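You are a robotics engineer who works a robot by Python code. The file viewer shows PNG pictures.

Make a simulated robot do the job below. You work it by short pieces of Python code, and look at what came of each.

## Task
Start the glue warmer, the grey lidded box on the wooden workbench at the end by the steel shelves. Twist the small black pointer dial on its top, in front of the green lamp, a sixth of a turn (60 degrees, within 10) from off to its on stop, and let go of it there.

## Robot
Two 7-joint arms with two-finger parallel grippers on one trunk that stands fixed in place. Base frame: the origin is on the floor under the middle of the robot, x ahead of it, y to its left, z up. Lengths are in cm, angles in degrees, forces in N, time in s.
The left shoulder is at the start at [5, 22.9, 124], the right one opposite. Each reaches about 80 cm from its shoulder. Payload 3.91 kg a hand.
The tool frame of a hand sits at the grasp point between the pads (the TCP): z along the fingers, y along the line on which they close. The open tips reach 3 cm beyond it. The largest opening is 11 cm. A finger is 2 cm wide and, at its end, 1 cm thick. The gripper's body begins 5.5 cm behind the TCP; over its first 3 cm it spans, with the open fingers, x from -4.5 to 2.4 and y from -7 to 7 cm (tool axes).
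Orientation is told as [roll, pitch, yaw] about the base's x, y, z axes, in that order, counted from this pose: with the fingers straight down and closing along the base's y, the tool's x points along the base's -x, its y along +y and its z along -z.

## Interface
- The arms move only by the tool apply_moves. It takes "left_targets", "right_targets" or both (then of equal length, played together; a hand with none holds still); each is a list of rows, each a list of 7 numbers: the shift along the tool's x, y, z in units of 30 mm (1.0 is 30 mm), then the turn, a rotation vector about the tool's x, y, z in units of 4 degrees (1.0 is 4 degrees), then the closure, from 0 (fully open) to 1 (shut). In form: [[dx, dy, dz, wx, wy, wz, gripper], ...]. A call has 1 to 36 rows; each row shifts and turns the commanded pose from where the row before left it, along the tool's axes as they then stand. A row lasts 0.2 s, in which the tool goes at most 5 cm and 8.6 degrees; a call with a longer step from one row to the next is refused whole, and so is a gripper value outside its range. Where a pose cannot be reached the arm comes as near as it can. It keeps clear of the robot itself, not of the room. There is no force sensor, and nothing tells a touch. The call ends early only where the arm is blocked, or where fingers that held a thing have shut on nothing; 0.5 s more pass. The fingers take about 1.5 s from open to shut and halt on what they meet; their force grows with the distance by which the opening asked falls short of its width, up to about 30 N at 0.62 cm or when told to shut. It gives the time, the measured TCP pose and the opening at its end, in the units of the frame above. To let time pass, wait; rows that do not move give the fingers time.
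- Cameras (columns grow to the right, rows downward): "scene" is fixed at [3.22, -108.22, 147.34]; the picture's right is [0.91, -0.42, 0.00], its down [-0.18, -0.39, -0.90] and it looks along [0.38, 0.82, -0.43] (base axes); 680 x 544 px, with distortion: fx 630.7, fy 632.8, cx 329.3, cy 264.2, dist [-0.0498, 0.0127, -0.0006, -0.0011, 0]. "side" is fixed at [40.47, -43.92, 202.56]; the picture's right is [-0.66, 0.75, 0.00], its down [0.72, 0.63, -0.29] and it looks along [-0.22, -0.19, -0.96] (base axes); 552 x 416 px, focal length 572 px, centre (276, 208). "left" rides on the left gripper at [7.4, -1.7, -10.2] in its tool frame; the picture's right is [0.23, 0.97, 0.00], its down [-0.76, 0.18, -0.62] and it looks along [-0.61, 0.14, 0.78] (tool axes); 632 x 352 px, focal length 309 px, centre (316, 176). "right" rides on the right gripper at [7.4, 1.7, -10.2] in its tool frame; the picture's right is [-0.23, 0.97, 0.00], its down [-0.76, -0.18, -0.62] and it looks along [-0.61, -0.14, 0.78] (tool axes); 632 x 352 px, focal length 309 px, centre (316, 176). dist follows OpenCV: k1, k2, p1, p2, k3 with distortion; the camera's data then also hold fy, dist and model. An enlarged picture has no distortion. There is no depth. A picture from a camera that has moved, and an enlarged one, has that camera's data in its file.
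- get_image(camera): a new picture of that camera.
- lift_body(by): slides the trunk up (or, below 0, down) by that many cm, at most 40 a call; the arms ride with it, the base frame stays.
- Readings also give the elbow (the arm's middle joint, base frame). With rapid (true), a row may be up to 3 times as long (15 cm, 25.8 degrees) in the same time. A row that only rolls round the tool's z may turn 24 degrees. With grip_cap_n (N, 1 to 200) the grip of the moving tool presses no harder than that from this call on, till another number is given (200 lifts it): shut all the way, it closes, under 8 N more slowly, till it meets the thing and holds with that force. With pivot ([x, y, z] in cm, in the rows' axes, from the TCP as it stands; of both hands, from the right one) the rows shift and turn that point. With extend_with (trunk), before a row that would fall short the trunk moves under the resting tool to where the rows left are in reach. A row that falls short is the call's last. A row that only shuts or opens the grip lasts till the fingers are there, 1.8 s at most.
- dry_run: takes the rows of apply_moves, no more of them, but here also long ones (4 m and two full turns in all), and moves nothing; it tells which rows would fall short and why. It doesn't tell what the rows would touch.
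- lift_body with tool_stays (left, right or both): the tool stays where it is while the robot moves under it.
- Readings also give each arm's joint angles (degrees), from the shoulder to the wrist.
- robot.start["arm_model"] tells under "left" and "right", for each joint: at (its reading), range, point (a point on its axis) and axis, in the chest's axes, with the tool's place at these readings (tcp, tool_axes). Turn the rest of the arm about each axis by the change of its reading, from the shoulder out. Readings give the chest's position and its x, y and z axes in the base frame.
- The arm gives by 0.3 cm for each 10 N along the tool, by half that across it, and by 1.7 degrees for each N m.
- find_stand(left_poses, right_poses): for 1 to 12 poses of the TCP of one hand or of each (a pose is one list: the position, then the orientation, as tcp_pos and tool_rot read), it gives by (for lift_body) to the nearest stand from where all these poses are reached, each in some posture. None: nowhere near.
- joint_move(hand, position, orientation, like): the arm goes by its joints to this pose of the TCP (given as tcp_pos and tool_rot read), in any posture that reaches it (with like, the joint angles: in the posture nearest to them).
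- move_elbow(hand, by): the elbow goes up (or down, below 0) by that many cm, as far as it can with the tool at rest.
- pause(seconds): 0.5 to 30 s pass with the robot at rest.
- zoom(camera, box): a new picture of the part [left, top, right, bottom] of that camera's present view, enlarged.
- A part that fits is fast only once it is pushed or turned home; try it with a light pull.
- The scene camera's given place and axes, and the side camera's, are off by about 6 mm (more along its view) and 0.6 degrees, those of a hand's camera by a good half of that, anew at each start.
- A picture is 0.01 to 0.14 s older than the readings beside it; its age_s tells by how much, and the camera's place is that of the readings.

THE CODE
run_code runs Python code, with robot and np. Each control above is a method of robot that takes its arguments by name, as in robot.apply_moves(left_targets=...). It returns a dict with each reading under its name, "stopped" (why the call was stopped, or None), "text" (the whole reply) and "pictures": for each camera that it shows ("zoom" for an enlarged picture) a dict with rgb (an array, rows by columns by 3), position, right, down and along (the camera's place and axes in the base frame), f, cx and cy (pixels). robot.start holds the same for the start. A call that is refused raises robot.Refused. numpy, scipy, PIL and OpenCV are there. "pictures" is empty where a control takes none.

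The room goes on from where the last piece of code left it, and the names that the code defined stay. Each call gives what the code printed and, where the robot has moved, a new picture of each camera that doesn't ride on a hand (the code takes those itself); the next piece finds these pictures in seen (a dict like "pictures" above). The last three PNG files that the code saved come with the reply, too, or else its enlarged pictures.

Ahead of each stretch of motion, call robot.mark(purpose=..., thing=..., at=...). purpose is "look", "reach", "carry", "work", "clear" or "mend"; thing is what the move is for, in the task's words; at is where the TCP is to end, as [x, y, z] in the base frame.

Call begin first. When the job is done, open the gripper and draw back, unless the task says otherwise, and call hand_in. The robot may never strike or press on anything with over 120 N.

Request:
begin()

```text
The code runs in /workdir/runs/start0.
clock: 0.0
left_tcp_pos: [35.09, -2.98, 128.21]
left_tool_rot: [0.0, 0.1, 0.1]
left_finger_gap: 11.01
left_joint angles: [113.3, 7.8, -72.9, 90.0, -65.6, 108.8, -90.1]
left_elbow: [33.31, 24.91, 136.99]
right_tcp_pos: [33.86, -34.96, 137.06]
right_tool_rot: [0.0, 0.1, 0.0]
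right_finger_gap: 10.99
right_joint angles: [-1.7, 133.2, 29.4, 93.1, 137.1, -107.2, 23.0]
right_elbow: [7.39, -44.67, 146.12]
trunk travel left (down, up): [-46.0, 4.3]
chest position: [-0.02, 0.02, 124.07]
chest axes: [[1.0, 0.0004, 0.0], [-0.0004, 1.0, 0.0], [0.0, 0.0, 1.0]]
at 0 s; pictures: scene, side
```

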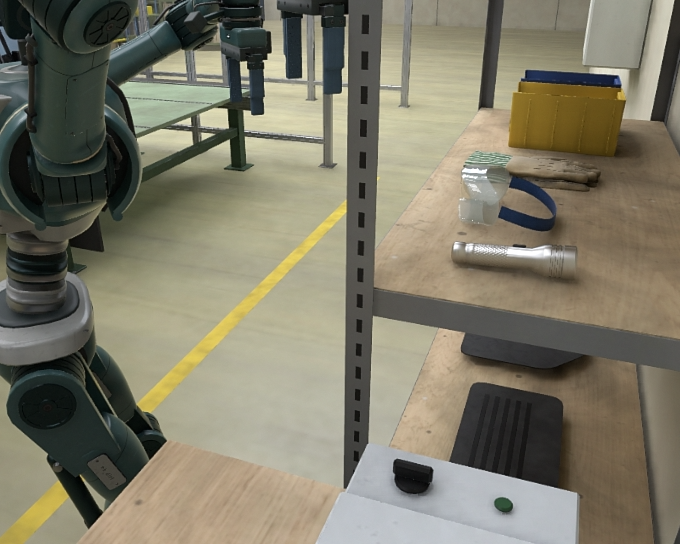

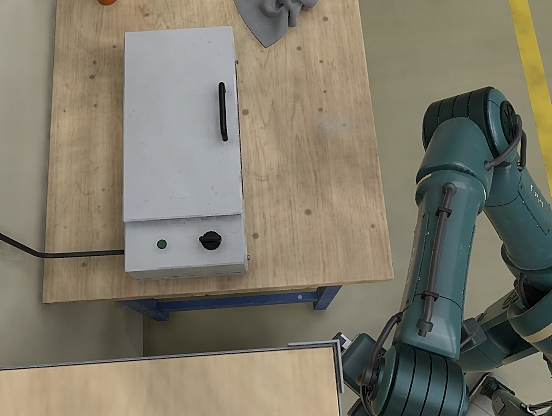

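```python
from PIL import Image
import cv2
print(robot.start.keys())
print(robot.start['arm_model'])
z1=robot.zoom(camera='scene',box=[360,430,480,526]); z2=robot.zoom(camera='side',box=[165,205,257,275])
print(z1['text']);print(z2['text'])
for n,z in (('z1',z1),('z2',z2)):
    p=z['pictures']['zoom']; print({k:(v if k!='rgb' else v.shape) for k,v in p.items()})
    Image.fromarray(p['rgb']).save(n+'.png')
```

```text
dict_keys(['stopped', 'text', 'clock', 'left_tcp_pos', 'left_tool_rot', 'left_finger_gap', 'left_joint angles', 'left_elbow', 'right_tcp_pos', 'right_tool_rot', 'right_finger_gap', 'right_joint angles', 'right_elbow', 'trunk travel left (down, up)', 'chest position', 'chest axes', 'pictures', 'arm_model'])
{'left': {'at': [113.25, 7.75, -72.85, 89.95, -65.6, 108.77, -90.11], 'range': [[-66.0, 170.0], [-23.0, 147.0], [-147.0, 147.0], [2.0, 144.0], [-164.0, 164.0], [-115.0, 115.0], [-172.0, 172.0]], 'point': [[5.0, 16.46, 0.0], [5.0, 22.9, 0.0], [13.47, 24.15, 3.64], [33.23, 25.19, 12.77], [35.07, 16.37, 16.64], [35.13, -2.94, 23.21], [35.13, -2.94, 17.71]], 'axis': [[0.0, -1.0, 0.0], [-0.3948, 0.0, 0.9188], [-0.9104, -0.1349, -0.3912], [0.4137, -0.2921, -0.8622], [-0.0028, 0.9467, -0.3221], [1.0, 0.0029, -0.0001], [0.0001, 0.0003, 1.0]], 'slides': [False, False, False, False, False, False, False], 'tcp': [35.13, -2.95, 4.21], 'tool_axes': [[-1.0, -0.0009, 0.0001], [-0.0009, 1.0, -0.0003], [-0.0001, -0.0003, -1.0]]}, 'right': {'at': [-1.69, 133.16, 29.39, 93.09, 137.14, -107.15, 23.04], 'range': [[-66.0, 170.0], [-23.0, 147.0], [-147.0, 147.0], [2.0, 144.0], [-164.0, 164.0], [-115.0, 115.0], [-172.0, 172.0]], 'point': [[5.0, -16.46, 0.0], [5.0, -22.9, 0.0], [5.19, -29.68, 6.36], [7.39, -44.84, 21.86], [15.96, -42.67, 26.09], [33.9, -35.03, 32.1], [33.9, -35.03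, 26.6]], 'axis': [[0.0, -1.0, 0.0], [-0.9996, 0.0, 0.0295], [0.0202, -0.7294, 0.6838], [-0.4717, 0.5961, 0.6498], [0.8792, 0.3745, 0.2947], [0.3918, -0.92, 0.0003], [-0.0001, -0.0003, -1.0]], 'slides': [False, False, False, False, False, False, False], 'tcp': [33.9, -35.03, 13.1], 'tool_axes': [[-1.0, -0.0005, 0.0001], [-0.0005, 1.0, -0.0003], [-0.0001, -0.0003, -1.0]]}}
5.55 times; it has an f, cx and cy of its own
5.94 times; it has an f, cx and cy of its own
{'position': array([   3.22, -108.22,  147.34]), 'right': array([ 0.9089, -0.417 ,  0.    ]), 'down': array([-0.1804, -0.3933, -0.9016]), 'along': array([ 0.3759,  0.8194, -0.4327]), 'f': 3499.0, 'cx': -169.2, 'cy': -920.4, 'age_s': 0.05, 'rgb': (545, 680, 3)}
{'position': array([ 40.47, -43.92, 202.56]), 'right': array([-0.6617,  0.7498,  0.    ]), 'down': array([ 0.7175,  0.6333, -0.29  ]), 'along': array([-0.2175, -0.1919, -0.957 ]), 'f': 3396.2, 'cx': 662.3, 'cy': 17.8, 'age_s': 0.081, 'rgb': (416, 552, 3)}
at 0 s; pictures: z1.png, z2.png
```

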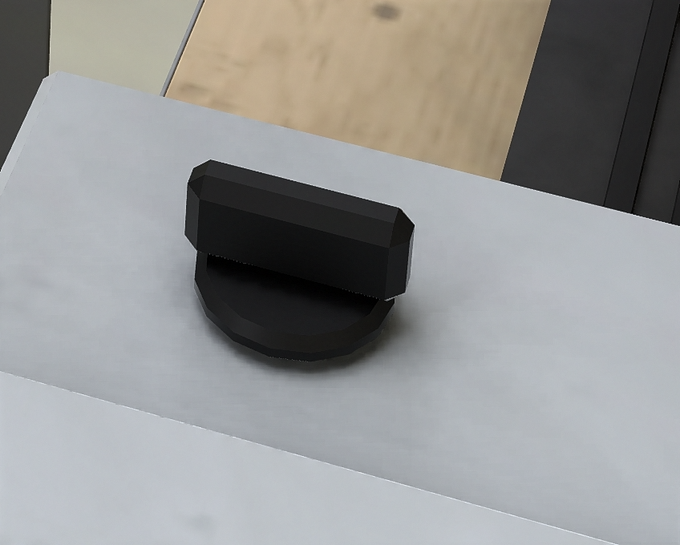

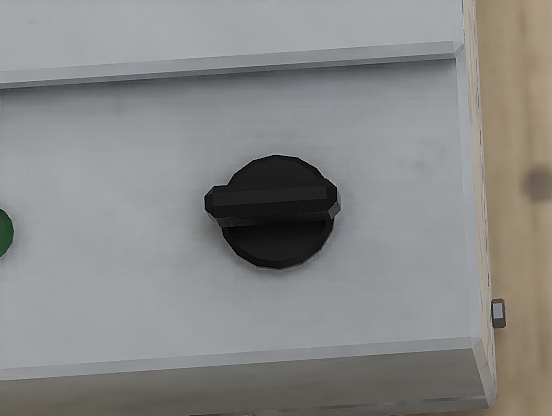

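```python
def ray(p,u,v):
    if 'dist' in p and p['dist'] is not None:
        K=np.array([[p['f'],0,p['cx']],[0,p.get('fy',p['f']),p['cy']],[0,0,1]])
        x,y=cv2.undistortPoints(np.array([[[u,v]]],float),K,np.array(p['dist'],float))[0,0]
    else: x=(u-p['cx'])/p['f'];y=(v-p['cy'])/p['f']
    d=np.array(p['right'])*x+np.array(p['down'])*y+np.array(p['along'])
    return np.array(p['position'],float),d/np.linalg.norm(d)
def tri(*rs):
    A=np.zeros((3,3));b=np.zeros(3)
    for o,d in rs:
        M=np.eye(3)-np.outer(d,d);A+=M;b+=M@o
    X=np.linalg.solve(A,b)
    return X.round(2),[round(float(np.linalg.norm(np.cross(X-o,d))),2) for o,d in rs]
def onz(r,z):
    o,d=r;return (o+d*(z-o[2])/d[2]).round(2)
def proj(p,X):
    d=np.array(X,float)-p['position'];z=d@p['along']
    return np.array([p['cx']+p['f']*(d@p['right'])/z,p['cy']+p['f']*(d@p['down'])/z])
P1=z1['pictures']['zoom'];P2=z2['pictures']['zoom']
S=robot.start['pictures']['scene'];D=robot.start['pictures']['side']
print(S.keys())
print('bar tail top',tri(ray(P1,208,167),ray(P2,328,193)))
print('bar tip top',tri(ray(P1,402,215),ray(P2,213,199)))
print('box corner',tri(ray(P1,52,75),ray(P2,473,340)))
print('lamp',tri(ray(S,504,504),ray(D,162,244)))
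print('bench corner',tri(ray(S,168,441),ray(D,393,278)))
for n,c,b in (('a','scene',[300,400,600,544]),('b','side',[100,170,280,300]),('c','side',[250,290,420,416])):
    z=robot.zoom(camera=c,box=b);globals()['Z'+n]=z['pictures']['zoom'];Image.fromarray(z['pictures']['zoom']['rgb']).save(n+'.png')
```

```text
dict_keys(['position', 'right', 'down', 'along', 'f', 'cx', 'cy', 'fy', 'dist', 'model', 'age_s', 'rgb'])
bar tail top (array([ 28.86, -67.82, 103.3 ]), [0.2, 0.2])
bar tip top (array([ 31.29, -70.29, 103.35]), [0.21, 0.21])
box corner (array([ 28.96, -61.98, 100.64]), [0.17, 0.17])
lamp (array([ 36.41, -75.39, 101.12]), [0.17, 0.17])
bench corner (array([ 10.62, -39.56,  89.74]), [0.29, 0.29])
at 0 s; pictures: a.png, b.png, c.png
```

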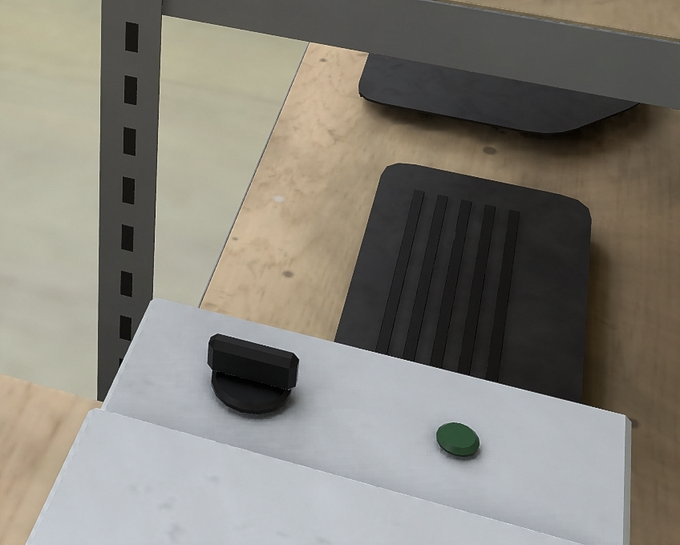

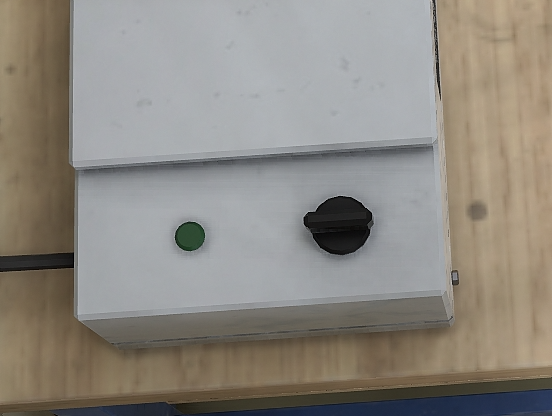

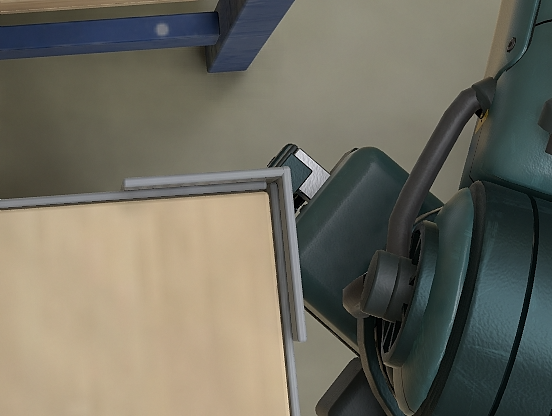

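```python
for uv in ((348,5),(380,5),(346,280),(374,280),(344,480),(368,440)):
    o,d=ray(S,*uv);print(uv,np.degrees(np.arctan2(d[1],d[0])).round(2), [(o+d*t/np.hypot(d[0],d[1])).round(1) for t in (65,70,75)])
for z in (150,160,165,170,175,180):
    print(z,onz(ray(Zc,289,168),z),onz(ray(Zc,124,179),z),onz(ray(Zc,305,340),z),onz(ray(D,0,368),z))
for c in ('right','left'):
    r=robot.get_image(camera=c);globals()['H'+c]=r['pictures'][c];Image.fromarray(r['pictures'][c]['rgb']).save(c+'.png')
    print({k:(v if k!='rgb' else v.shape) for k,v in r['pictures'][c].items()})
z=robot.zoom(camera='scene',box=[180,0,440,208]);Zd=z['pictures']['zoom'];Image.fromarray(Zd['rgb']).save('d.png')
```

```text
(348, 5) 63.76 [array([ 32. , -49.9, 143.7]), array([ 34.2, -45.4, 143.4]), array([ 36.4, -40.9, 143.1])]
(380, 5) 61.06 [array([ 34.7, -51.3, 143.7]), array([ 37.1, -47. , 143.4]), array([ 39.5, -42.6, 143.2])]
(346, 280) 63.65 [array([ 32.1, -50. , 114.1]), array([ 34.3, -45.5, 111.6]), array([ 36.5, -41. , 109. ])]
(374, 280) 60.8 [array([ 34.9, -51.5, 114.2]), array([ 37.4, -47.1, 111.7]), array([ 39.8, -42.7, 109.1])]
(344, 480) 63.56 [array([ 32.2, -50. ,  83.3]), array([ 34.4, -45.5,  78.4]), array([ 36.6, -41.1,  73.5])]
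(368, 440) 60.84 [array([ 34.9, -51.5,  90.5]), array([ 37.3, -47.1,  86.2]), array([ 39.8, -42.7,  81.8])]
150 [ 34.04 -42.04 150.  ] [ 37.29 -45.27 150.  ] [ 37.25 -38.83 150.  ] [ 55.81 -62.99 150.  ]
160 [ 35.27 -42.4  160.  ] [ 37.89 -45.01 160.  ] [ 37.86 -39.8  160.  ] [ 52.89 -59.36 160.  ]
165 [ 35.88 -42.58 165.  ] [ 38.2  -44.88 165.  ] [ 38.17 -40.28 165.  ] [ 51.43 -57.55 165.  ]
170 [ 36.49 -42.75 170.  ] [ 38.5  -44.75 170.  ] [ 38.47 -40.76 170.  ] [ 49.97 -55.73 170.  ]
175 [ 37.1  -42.93 175.  ] [ 38.8  -44.63 175.  ] [ 38.78 -41.25 175.  ] [ 48.51 -53.92 175.  ]
180 [ 37.71 -43.11 180.  ] [ 39.1 -44.5 180. ] [ 39.09 -41.73 180.  ] [ 47.05 -52.11 180.  ]
{'position': array([ 26.75, -33.26, 147.28]), 'right': array([2.259e-01, 9.741e-01, 7.000e-04]), 'down': array([ 0.7614, -0.1771,  0.6236]), 'along': array([ 0.6075, -0.1403, -0.7818]), 'f': 308.7, 'cx': 316.0, 'cy': 176.0, 'age_s': 0.043, 'rgb': (352, 632, 3)}
{'position': array([ 27.74,  -4.68, 138.56]), 'right': array([-0.2285,  0.9735,  0.    ]), 'down': array([0.7611, 0.1787, 0.6236]), 'along': array([ 0.6071,  0.1425, -0.7817]), 'f': 308.7, 'cx': 316.0, 'cy': 176.0, 'age_s': 0.023, 'rgb': (352, 632, 3)}
at 0 s; pictures: right.png, left.png, d.png
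```

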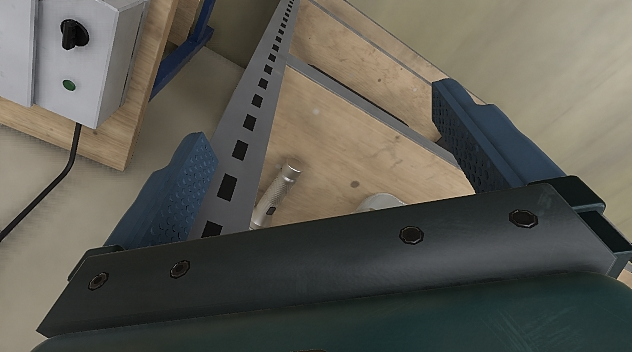

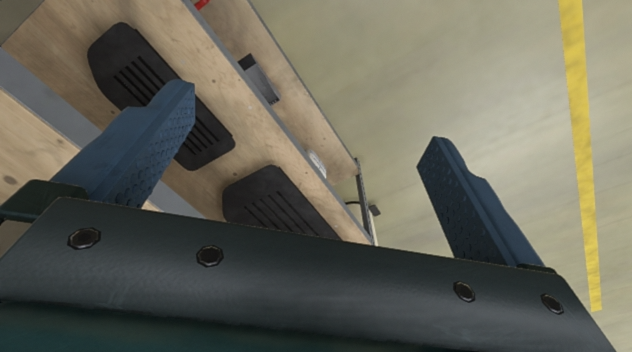

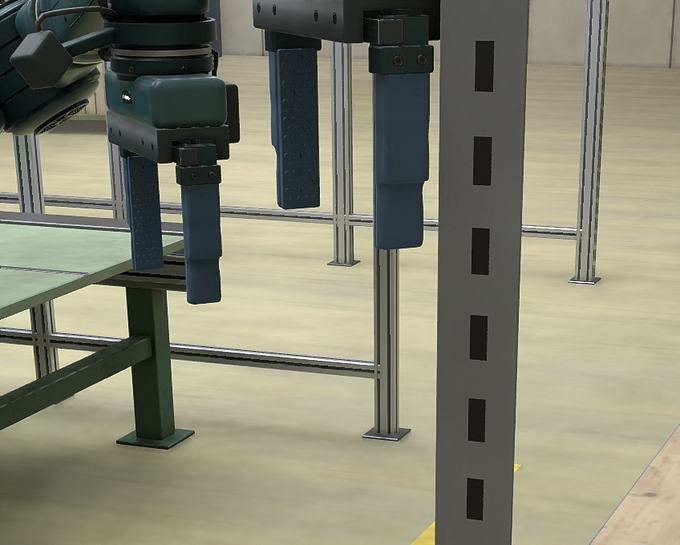

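```python
from scipy.spatial.transform import Rotation as Ro
R0=np.diag([-1.,1,-1])
def Rm(rpy): return Ro.from_euler('xyz',rpy,degrees=True).as_matrix()@R0
def rows(p0,rpy0,way):
    p=np.array(p0,float);R=Rm(rpy0);out=[]
    for q,rpy,g in way:
        R2=Rm(rpy);d=R.T@(np.array(q)-p)/3;w=Ro.from_matrix(R.T@R2).as_rotvec(degrees=True)/4
        out.append([float(x) for x in (*d,*w,g)]);p=np.array(q,float);R=R2
    return out
z=robot.zoom(camera='right',box=[20,0,146,70]);Ze=z['pictures']['zoom'];Image.fromarray(Ze['rgb']).save('e.png')
st=robot.start
p0=np.array(st['right_tcp_pos']);r0=st['right_tool_rot']
B=np.array([p0,[14,-35,136],[18,-62,124],[30,-69,112]])
t=np.linspace(0,1,400)[:,None]
C=(1-t)**3*B[0]+3*(1-t)**2*t*B[1]+3*(1-t)*t**2*B[2]+t**3*B[3]
s=np.r_[0,np.cumsum(np.linalg.norm(np.diff(C,axis=0),axis=1))];print(s[-1])
N=20;way=[]
for i in range(1,N+1):
    u=i/N;e=0.25*u+0.75*(3*u*u-2*u**3)
    q=np.array([np.interp(e*s[-1],s,C[:,k]) for k in range(3)])
    a=np.clip((e-0.1)/0.9,0,1)
    way.append((q,[0,0,-45*a],0.62*min(1,u*1.2)))
    print(q.round(1),round(-45*a,1),np.hypot(q[0]-35.7,q[1]+42.5).round(1))
rw=rows(p0,r0,way)
print(robot.dry_run(right_targets=rw)['text'])
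for yw in (-107,17):
    print(robot.dry_run(right_targets=rows(p0,r0,way+[([30,-69,105],[0,0,-45],.62),([30,-69,105],[0,0,yw],.62)]))['text'])
print(proj(Ze,[28.86,-67.82,103.3]),proj(Ze,[31.29,-70.29,103.35]))
```

```text
52.87336908800978
[ 32.9 -35.  137. ] -0.0 8.0
[ 31.4 -35.1 136.9] -0.0 8.5
[ 29.5 -35.5 136.6] -0.0 9.4
[ 27.3 -36.2 136.1] -1.4 10.5
[ 25.1 -37.5 135.4] -4.0 11.7
[ 23.  -39.5 134.3] -6.8 13.0
[ 21.5 -42.  132.9] -9.9 14.2
[ 20.5 -44.9 131.3] -13.2 15.4
[ 20.  -47.9 129.5] -16.6 16.6
[ 20.  -51.  127.6] -20.0 17.8
[ 20.5 -54.  125.7] -23.4 19.1
[ 21.2 -56.9 123.7] -26.8 20.4
[ 22.2 -59.6 121.7] -30.1 21.8
[ 23.4 -61.9 119.8] -33.2 23.0
[ 24.7 -64.  118. ] -36.0 24.1
[ 26.  -65.7 116.3] -38.6 25.1
[ 27.3 -67.  114.8] -40.8 25.9
[ 28.5 -68.  113.6] -42.7 26.5
[ 29.4 -68.6 112.6] -44.1 26.9
[ 30. -69. 112.] -45.0 27.1
every row is in reach
every row is in reach
every row is in reach
[214.94645425 129.8395328 ] [200.50111736 246.48760358]
at 0 s; pictures: scene, side, e.png
```

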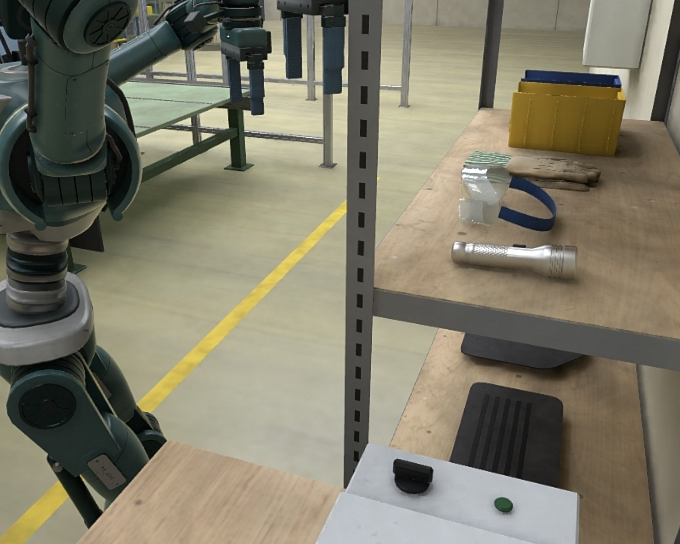

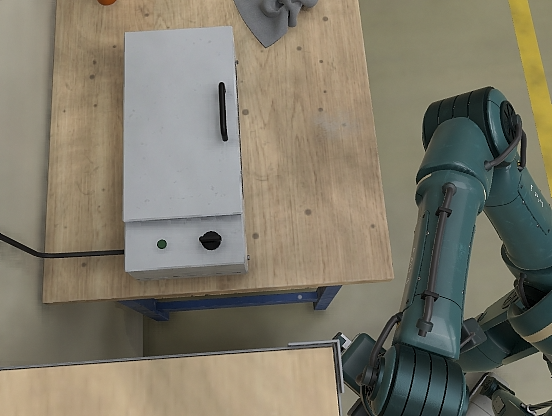

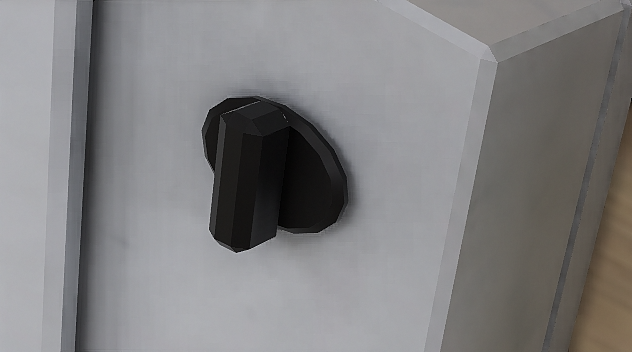

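```python
robot.mark(purpose='reach',thing='pointer dial of the glue warmer',at=[30,-69,112])
r=robot.apply_moves(right_targets=rw);print(r['text'])
H1=robot.get_image(camera='right')['pictures']['right'];Image.fromarray(H1['rgb']).save('h1.png')
c=proj(H1,[30,-69,102.5]);print(c)
Z3=robot.zoom(camera='right',box=[int(c[0]-70),max(0,int(c[1]-39)),int(c[0]+70),max(0,int(c[1]-39))+78])['pictures']['zoom'];Image.fromarray(Z3['rgb']).save('z3.png')
Z4=robot.zoom(camera='scene',box=[320,340,540,516])['pictures']['zoom'];Image.fromarray(Z4['rgb']).save('z4.png')
```

```text
clock: 4.5
left_tcp_pos: [35.09, -2.98, 128.21]
left_tool_rot: [0.0, 0.1, 0.1]
left_finger_gap: 11.01
left_joint angles: [113.2, 7.8, -72.9, 90.1, -65.7, 108.7, -90.1]
left_elbow: [33.31, 24.91, 136.99]
right_tcp_pos: [30.11, -68.91, 111.94]
right_tool_rot: [-0.1, 0.2, -44.9]
right_finger_gap: 4.14
right_joint angles: [28.2, 100.1, -28.5, 67.3, 98.2, -93.7, 17.7]
right_elbow: [4.7, -53.51, 128.88]
right joints allow a turn about the tool's z of: [180.0, -190.0]
trunk travel left (down, up): [-46.0, 4.3]
chest position: [-0.11, 0.01, 124.11]
chest axes: [[1.0, 0.0, 0.0001], [0.0, 1.0, 0.0], [-0.0001, 0.0, 1.0]]
[314.89926034  77.69882904]
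at 4 s; pictures: scene, side, h1.png, z3.png, z4.png
```

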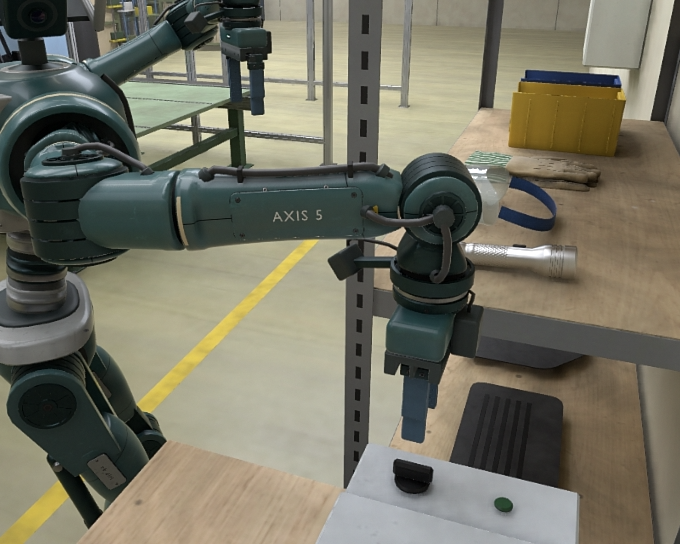

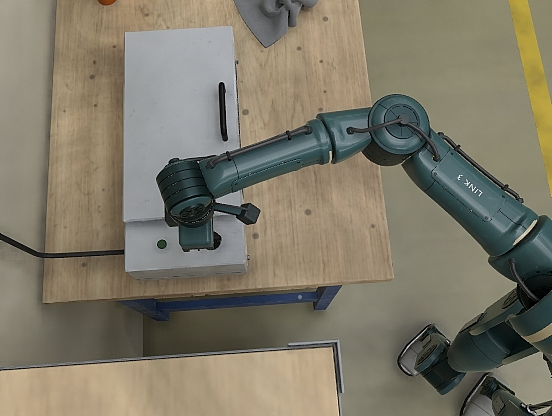

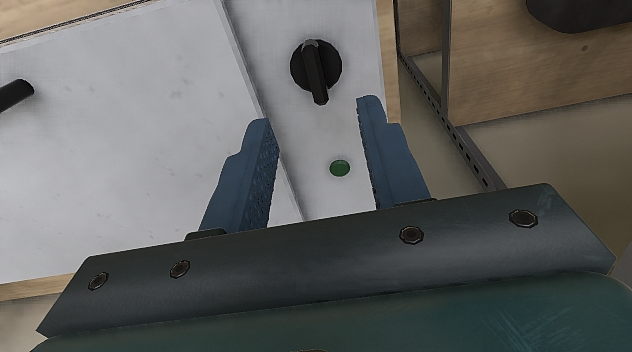

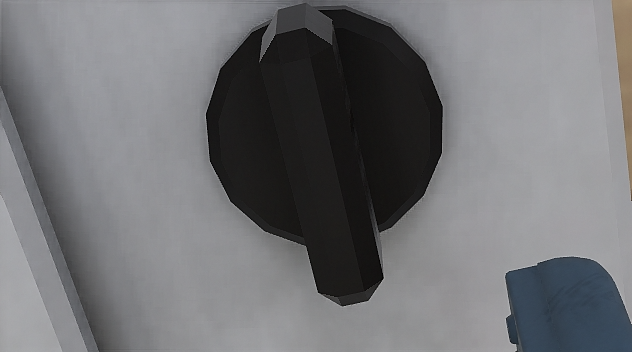

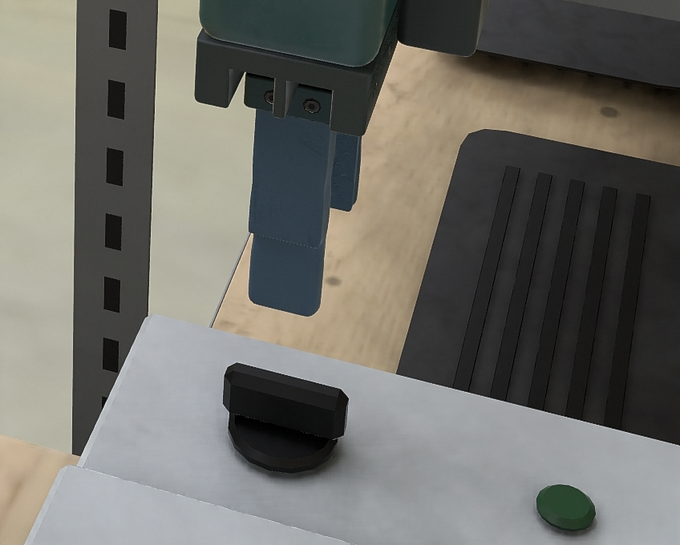

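```python
def br(p,n,g=0.45):
    a=(255*(p['rgb']/255.)**g).astype(np.uint8);Image.fromarray(a).resize((a.shape[1]*2,a.shape[0]*2),Image.BICUBIC).save(n)
Z5=robot.zoom(camera='right',box=[226,30,406,130])['pictures']['zoom'];br(Z5,'z5.png')
Z6=robot.zoom(camera='scene',box=[350,400,475,500])['pictures']['zoom'];br(Z6,'z6.png')
br(P2,'p2.png')
```

```text
at 4 s; pictures: z5.png, z6.png, p2.png
```

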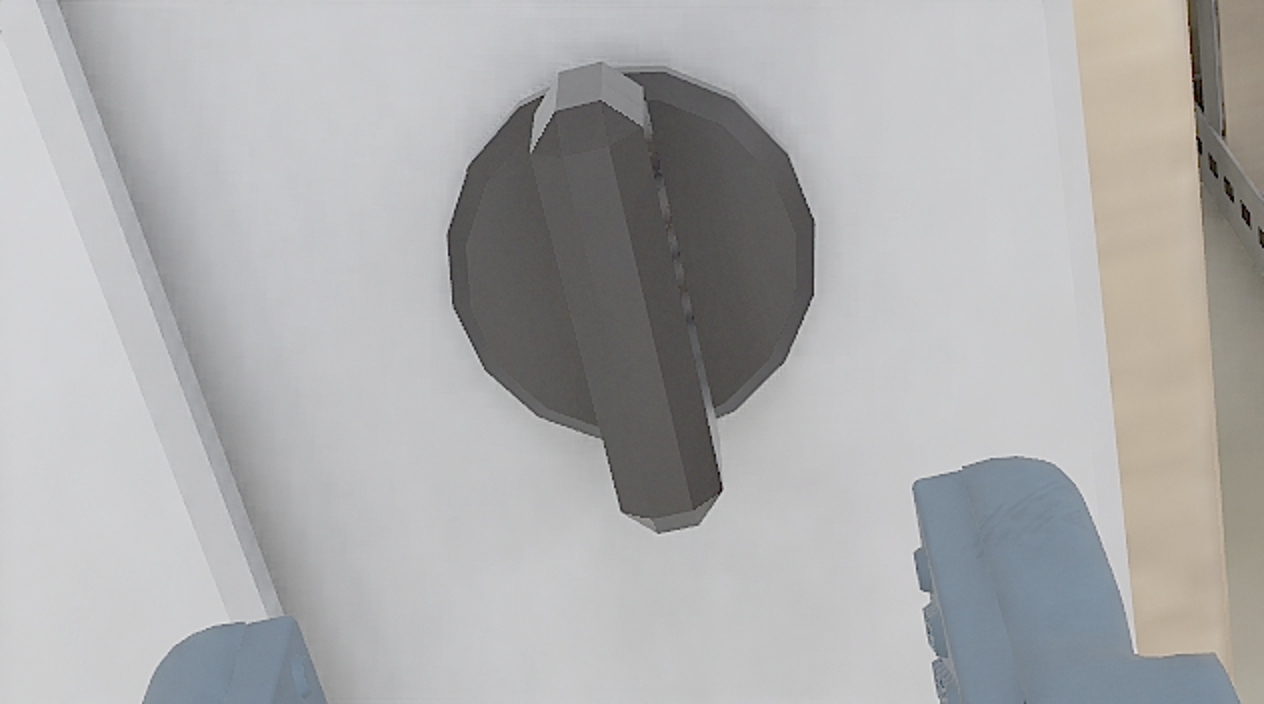

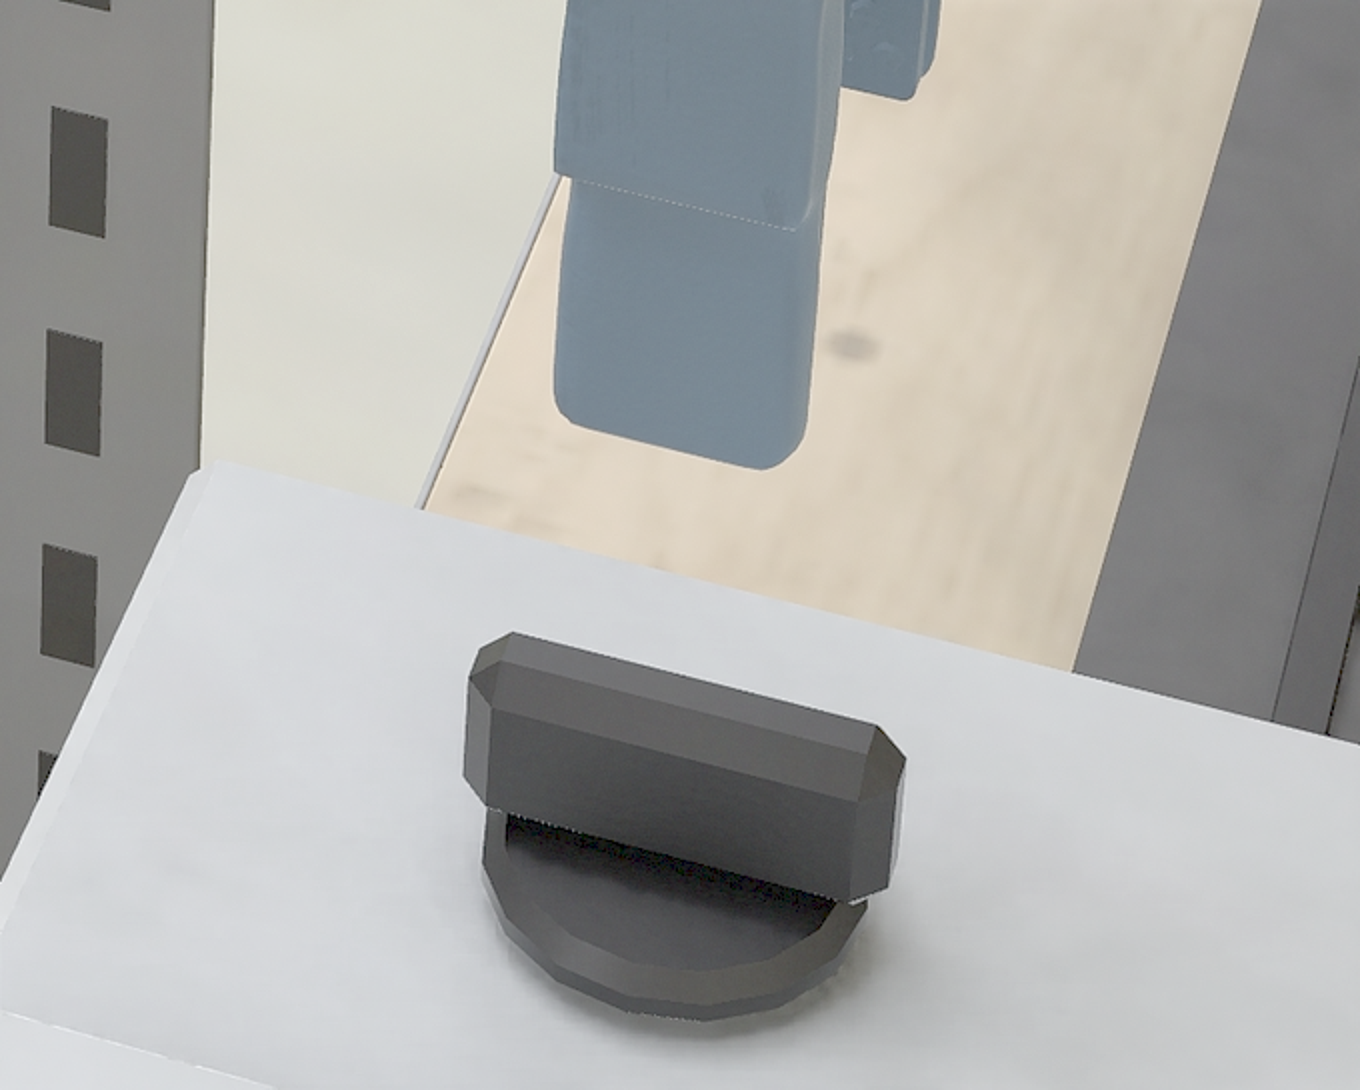

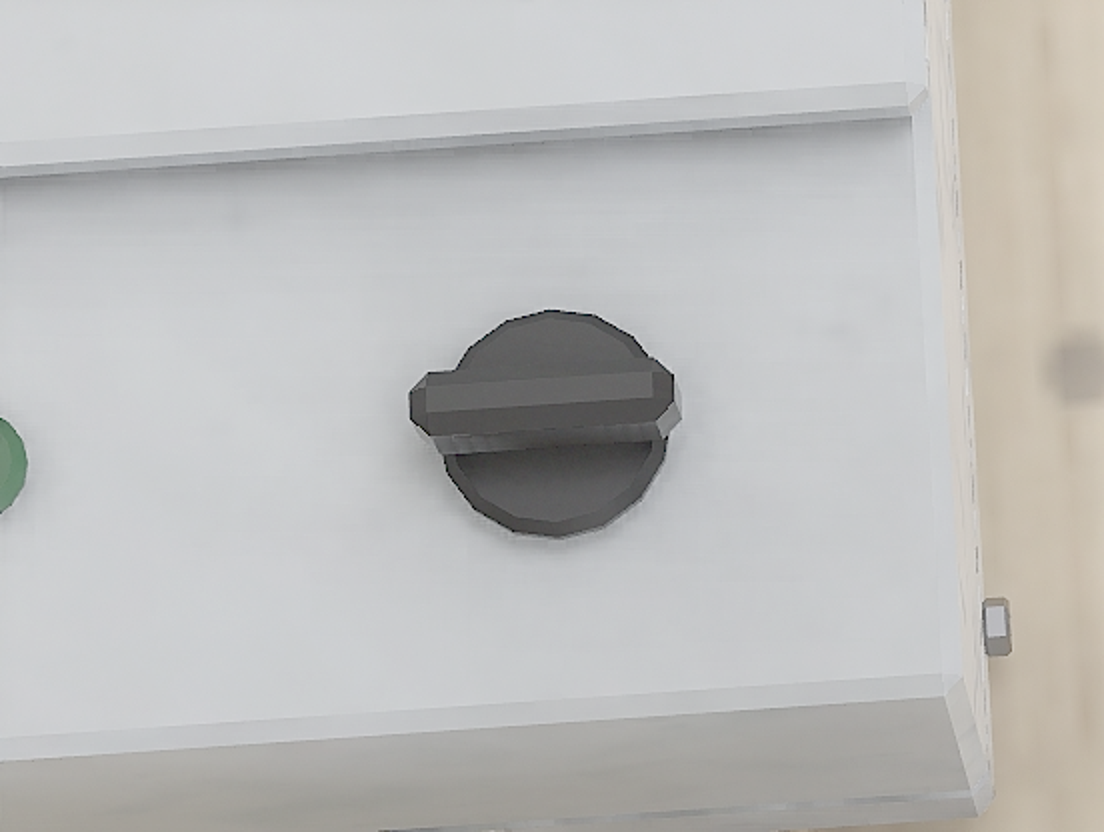

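```python
from scipy.optimize import least_squares
pT=np.array(r['right_tcp_pos']);RT=Rm(r['right_tool_rot'])
def adj(p,x):
    A=np.array([p['right'],p['down'],p['along']]).T;A2=A@Ro.from_rotvec(x[3:],degrees=True).as_matrix()
    q=dict(p);q['position']=np.array(p['position'])+A@x[:3];q['right'],q['down'],q['along']=A2.T;return q
obs=[(0,Z5,0,(587/2,153/2)),(1,Z6,0,(507/2,646/2)),(2,P2,0,(653/2,383/2)),(0,Ze,0,(237,117)),
(0,Z5,1,(670/2,514/2)),(1,Z6,1,(872/2,739/2)),(2,P2,1,(427/2,398/2)),(0,Ze,1,(224,243)),
(0,H1,2,(340,168)),(1,Za,2,(458,437)),(2,Zb,2,(190,236)),(0,Hright,2,(69,85)),
(1,Z6,3,(216/2,463/2)),(2,P2,3,(942/2,675/2)),(0,Ze,3,(482,58))]
def res(x):
    c=x[:18].reshape(3,6);X=x[18:30].reshape(4,3);fx,fz=x[30:32];o=[]
    for ci,p,k,uv in obs:
        q=adj(p,c[ci]);o+=list((proj(q,X[k])-uv)/(2.5 if p['f']>700 else .8))
    for ci,p,tl,uv in ((0,Z5,(fx,2.07,fz),(916/2,481/2)),(0,Z5,(fx,-2.07,fz),(292/2,617/2)),(1,Z6,(-fx,2.07,fz),(910/2,99/2))):
        o+=list((proj(adj(p,c[ci]),pT+RT@np.array(tl))-uv)/4)
    o+=list(c[0]/np.array([.2,.2,.3,.25,.25,.25]))+list(c[1]/np.array([.4,.4,.6,.4,.4,.4]))+list(c[2]/np.array([.4,.4,.6,.4,.4,.4]))+[(fx-.9)/.08,(fz-2.95)/.08]
    return np.array(o)
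x0=np.r_[np.zeros(18),[28.86,-67.82,103.3,31.29,-70.29,103.35,36.41,-75.39,101.12,28.96,-61.98,100.64],.9,2.95]
f=least_squares(res,x0);cal=f.x[:18].reshape(3,6);X=f.x[18:30].reshape(4,3)
print(cal.round(2));print(X.round(2),f.x[30:]);print(f.fun.round(1))
d=X[1]-X[0];print('bar dir',np.degrees(np.arctan2(d[1],d[0])),np.linalg.norm(d))
rim=[(665,68),(735,98),(788,155),(815,225),(813,295),(783,362),(733,411),(538,416),(485,370),(452,303),(448,233),(468,166),(518,105)]
for zz in (101,101.3,101.6):
    Q=np.array([onz(ray(adj(Z5,cal[0]),u/2,v/2),zz) for u,v in rim])[:,:2]
    g=least_squares(lambda c:np.linalg.norm(Q-c[:2],axis=1)-c[2],[30,-69,1.7]);print(zz,g.x.round(2))
    Q=np.array([onz(ray(adj(Z6,cal[1]),u/2,v/2),zz) for u,v in [(505,845),(525,895),(570,938),(632,965),(700,970),(765,958),(815,926)]])[:,:2]
    g=least_squares(lambda c:np.linalg.norm(Q-c[:2],axis=1)-c[2],[30,-69,1.7]);print('  scene top of disc',g.x.round(2))
```

```text
[[ 0.14  0.07 -0.19  0.08 -0.24 -0.19]
 [-0.27 -0.13 -0.07  0.11 -0.15  0.08]
 [ 0.03  0.05  0.06 -0.09  0.07  0.07]]
[[ 28.72 -67.5  103.34]
 [ 31.16 -69.91 103.36]
 [ 36.3  -75.   101.16]
 [ 28.9  -61.71 100.84]] [0.97338416 2.9707636 ]
[-0.3 -0.8 -0.7  0.5  0.3  0.  -0.6  2.6  0.9  0.3  0.3  0.  -0.2  0.
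 -0.3 -1.5  0.2  0.6 -0.3  0.2  0.2 -0.2  0.3 -0.5  0.5 -0.2 -0.2  0.1
  0.1 -0.8 -1.7  0.6  1.7 -0.4 -0.  -0.7  0.7  0.3 -0.6  0.3 -1.  -0.8
 -0.7 -0.3 -0.1  0.3 -0.4  0.2  0.1  0.1  0.1 -0.2  0.2  0.2  0.9  0.3]
bar dir -44.68443298741595 3.4281966436076146
101 [ 29.98 -68.8    1.83]
  scene top of disc [ 30.2  -68.26   1.55]
101.3 [ 29.92 -68.71   1.8 ]
  scene top of disc [ 30.02 -68.51   1.54]
101.6 [ 29.87 -68.63   1.78]
  scene top of disc [ 29.85 -68.77   1.53]
at 4 s; pictures: none, as the robot has not moved
```

```python
G=np.array([29.9,-68.69,104.9])
robot.mark(purpose='reach',thing='pointer dial of the glue warmer',at=G.tolist())
r0=np.array(r['right_tool_rot']);r1=np.array([0,0,-44.8])
way=[(pT+(G-pT)*e,r0+(r1-r0)*e,.62) for e in (.15,.4,.65,.84,.95,1)]+[(G,r1,.62),(G,r1,1)]
r=robot.apply_moves(right_targets=rows(pT,r0,way),grip_cap_n=18);print(r['text'])
H2=robot.get_image(camera='right')['pictures']['right'];br(H2,'h2.png',.7)
Z7=robot.zoom(camera='scene',box=[350,420,475,520])['pictures']['zoom'];Image.fromarray(Z7['rgb']).save('z7.png')
```

```text
clock: 7.7
left_tcp_pos: [35.14, -2.95, 128.19]
left_tool_rot: [0.0, 0.1, 0.1]
left_finger_gap: 11.01
left_joint angles: [113.2, 7.8, -72.9, 90.1, -65.6, 108.7, -90.1]
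left_elbow: [33.31, 24.91, 136.99]
right_tcp_pos: [29.96, -68.8, 104.91]
right_tool_rot: [0.3, -0.2, -45.0]
right_finger_gap: 0.99
right_joint angles: [28.6, 100.2, -42.6, 70.0, 103.4, -80.2, 17.8]
right_elbow: [4.3, -53.66, 128.41]
right joints allow a turn about the tool's z of: [180.0, -190.0]
trunk travel left (down, up): [-46.0, 4.3]
chest position: [-0.06, 0.04, 124.11]
chest axes: [[1.0, 0.0, -0.0006], [0.0, 1.0, -0.0003], [0.0006, 0.0003, 1.0]]
at 8 s; pictures: scene, side, h2.png, z7.png
```

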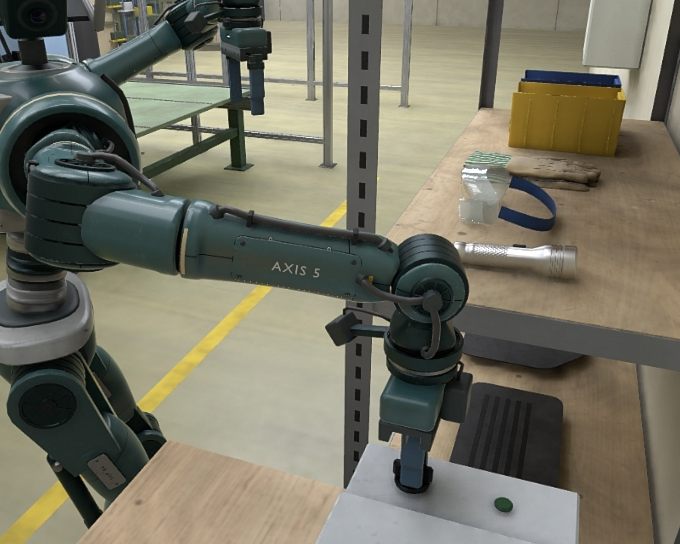

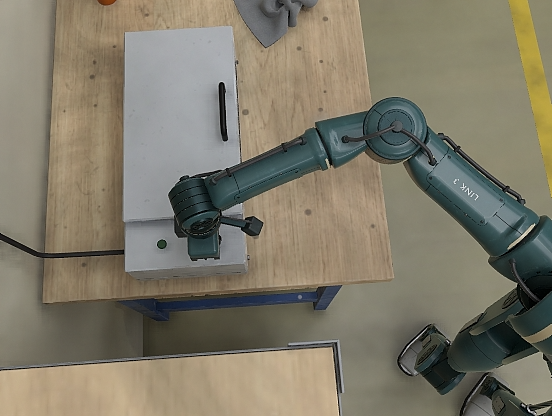

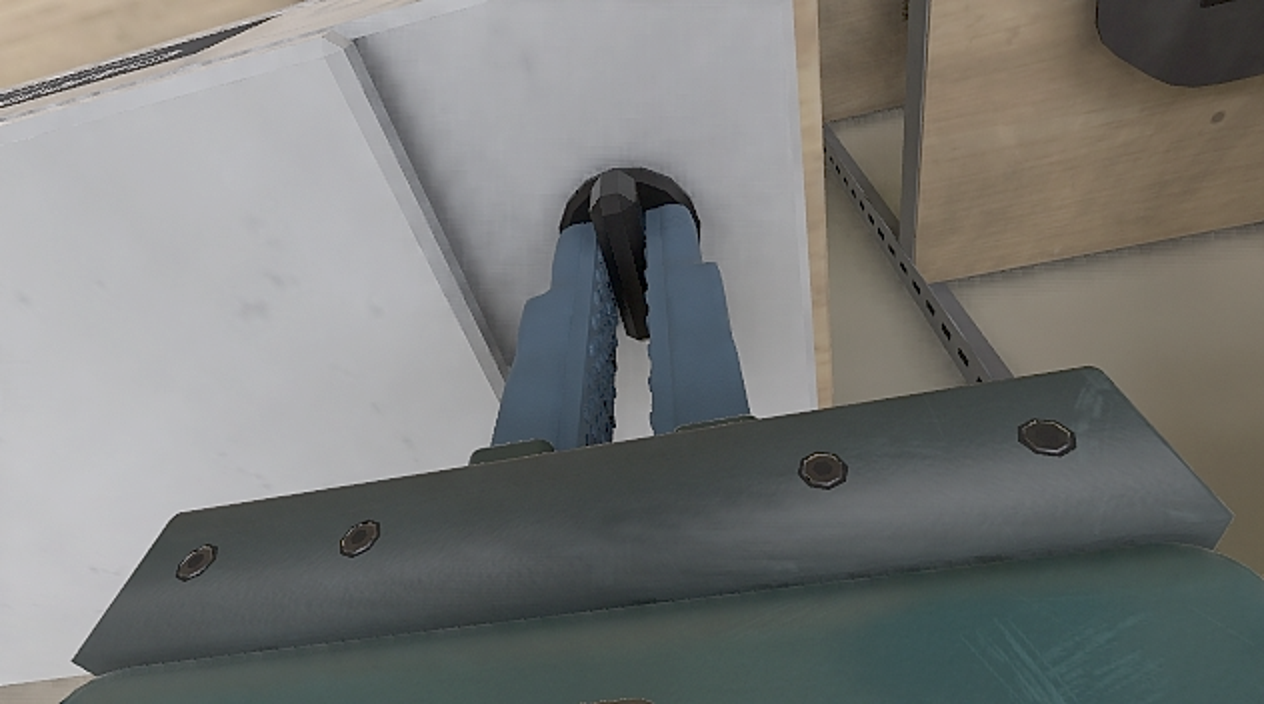

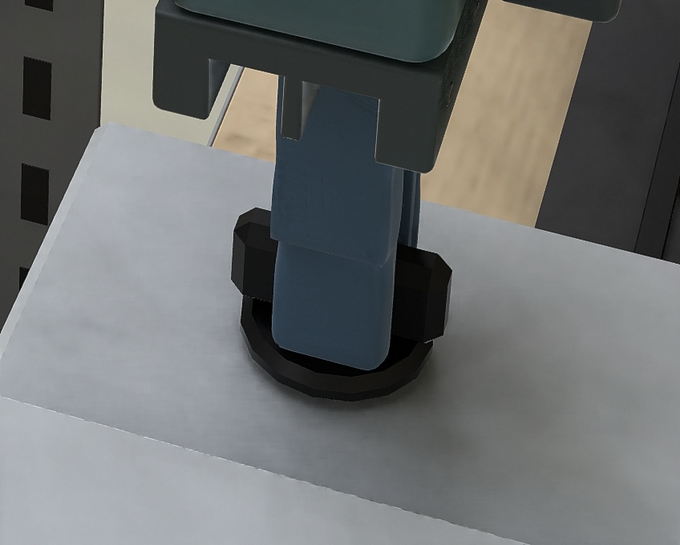

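```python
robot.mark(purpose='work',thing='pointer dial of the glue warmer',at=G.tolist())
r=robot.apply_moves(right_targets=[[0,0,0,0,0,w,1] for w in (.6,.9,1.0)]);print(r['text'])
H3=robot.get_image(camera='right')['pictures']['right'];br(H3,'h3.png',.7)
Z8=robot.zoom(camera='scene',box=[350,420,475,520])['pictures']['zoom'];Image.fromarray(Z8['rgb']).save('z8.png')
```

```text
clock: 8.6
left_tcp_pos: [35.13, -2.98, 128.19]
left_tool_rot: [0.0, 0.1, 0.1]
left_finger_gap: 11.01
left_joint angles: [113.2, 7.8, -72.9, 90.1, -65.6, 108.7, -90.1]
left_elbow: [33.31, 24.91, 136.99]
right_tcp_pos: [29.95, -68.81, 104.91]
right_tool_rot: [0.2, -0.3, -54.8]
right_finger_gap: 0.99
right_joint angles: [28.2, 100.3, -42.4, 70.1, 103.4, -80.1, 27.8]
right_elbow: [4.08, -53.54, 128.22]
right joints allow a turn about the tool's z of: [170.0, -200.0]
trunk travel left (down, up): [-46.0, 4.3]
chest position: [-0.07, 0.02, 124.11]
chest axes: [[1.0, 0.0, -0.0004], [0.0, 1.0, -0.0001], [0.0004, 0.0001, 1.0]]
at 9 s; pictures: scene, side, h3.png, z8.png
```

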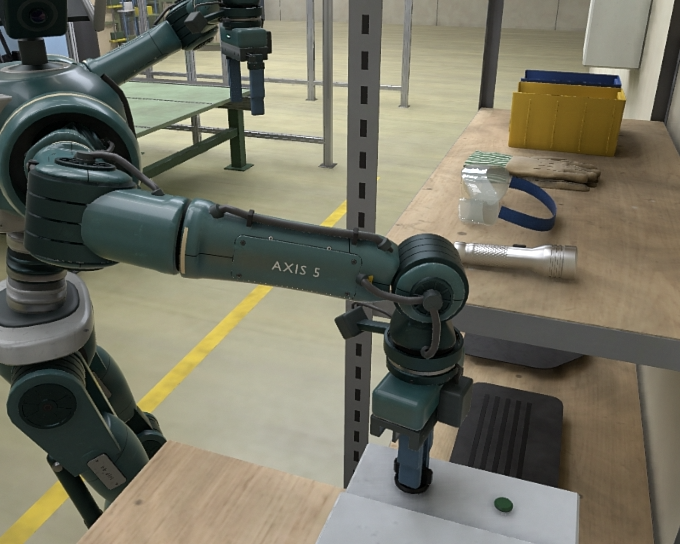

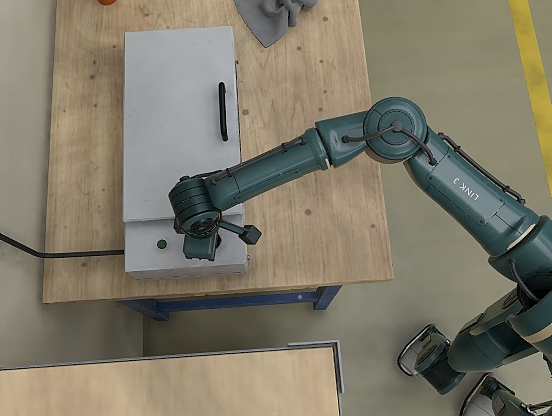

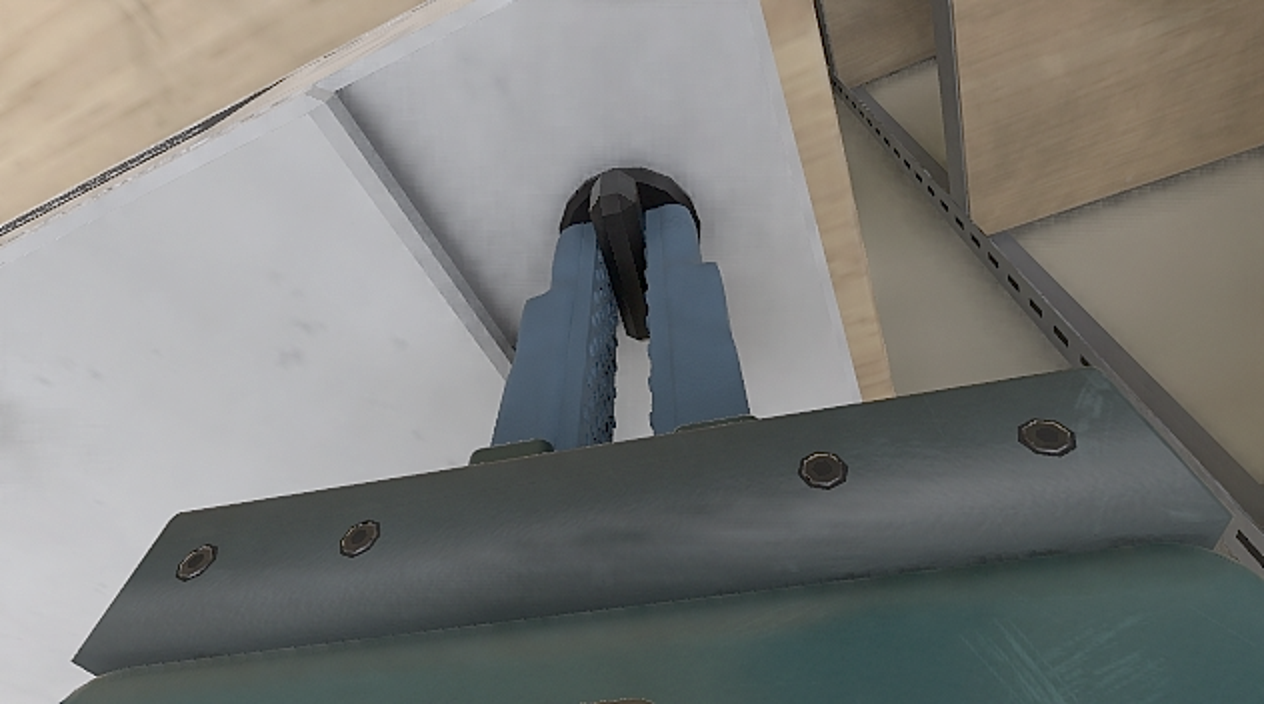

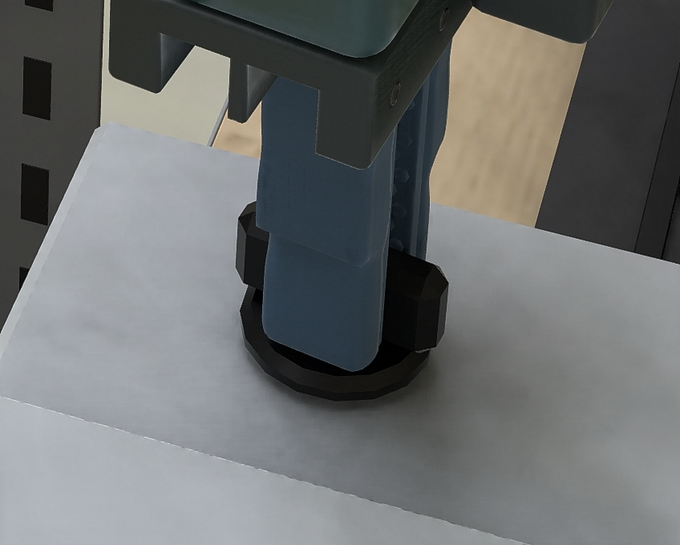

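```python
r=robot.apply_moves(right_targets=[[0,0,0,0,0,w/4,1] for w in (4,6.5,8,8,8,7,5,2.7,1.3)]);print(r['text'])
H4=robot.get_image(camera='right')['pictures']['right'];br(H4,'h4.png',.7)
Z9=robot.zoom(camera='scene',box=[350,400,530,544])['pictures']['zoom'];Image.fromarray(Z9['rgb']).save('z9.png')
```

```text
clock: 11.4
left_tcp_pos: [35.11, -3.01, 128.2]
left_tool_rot: [0.0, 0.1, 0.1]
left_finger_gap: 11.01
left_joint angles: [113.2, 7.8, -72.9, 90.1, -65.6, 108.7, -90.1]
left_elbow: [33.31, 24.91, 136.99]
right_tcp_pos: [29.84, -68.76, 104.93]
right_tool_rot: [0.0, -0.1, -105.1]
right_finger_gap: 0.99
right_joint angles: [26.3, 100.6, -41.1, 70.1, 103.9, -79.9, 78.1]
right_elbow: [4.19, -53.59, 128.72]
right joints allow a turn about the tool's z of: [90.0, -250.0]
trunk travel left (down, up): [-46.0, 4.3]
chest position: [-0.09, -0.02, 124.1]
chest axes: [[1.0, 0.0, -0.0002], [0.0, 1.0, 0.0003], [0.0002, -0.0003, 1.0]]
at 11 s; pictures: scene, side, h4.png, z9.png
```

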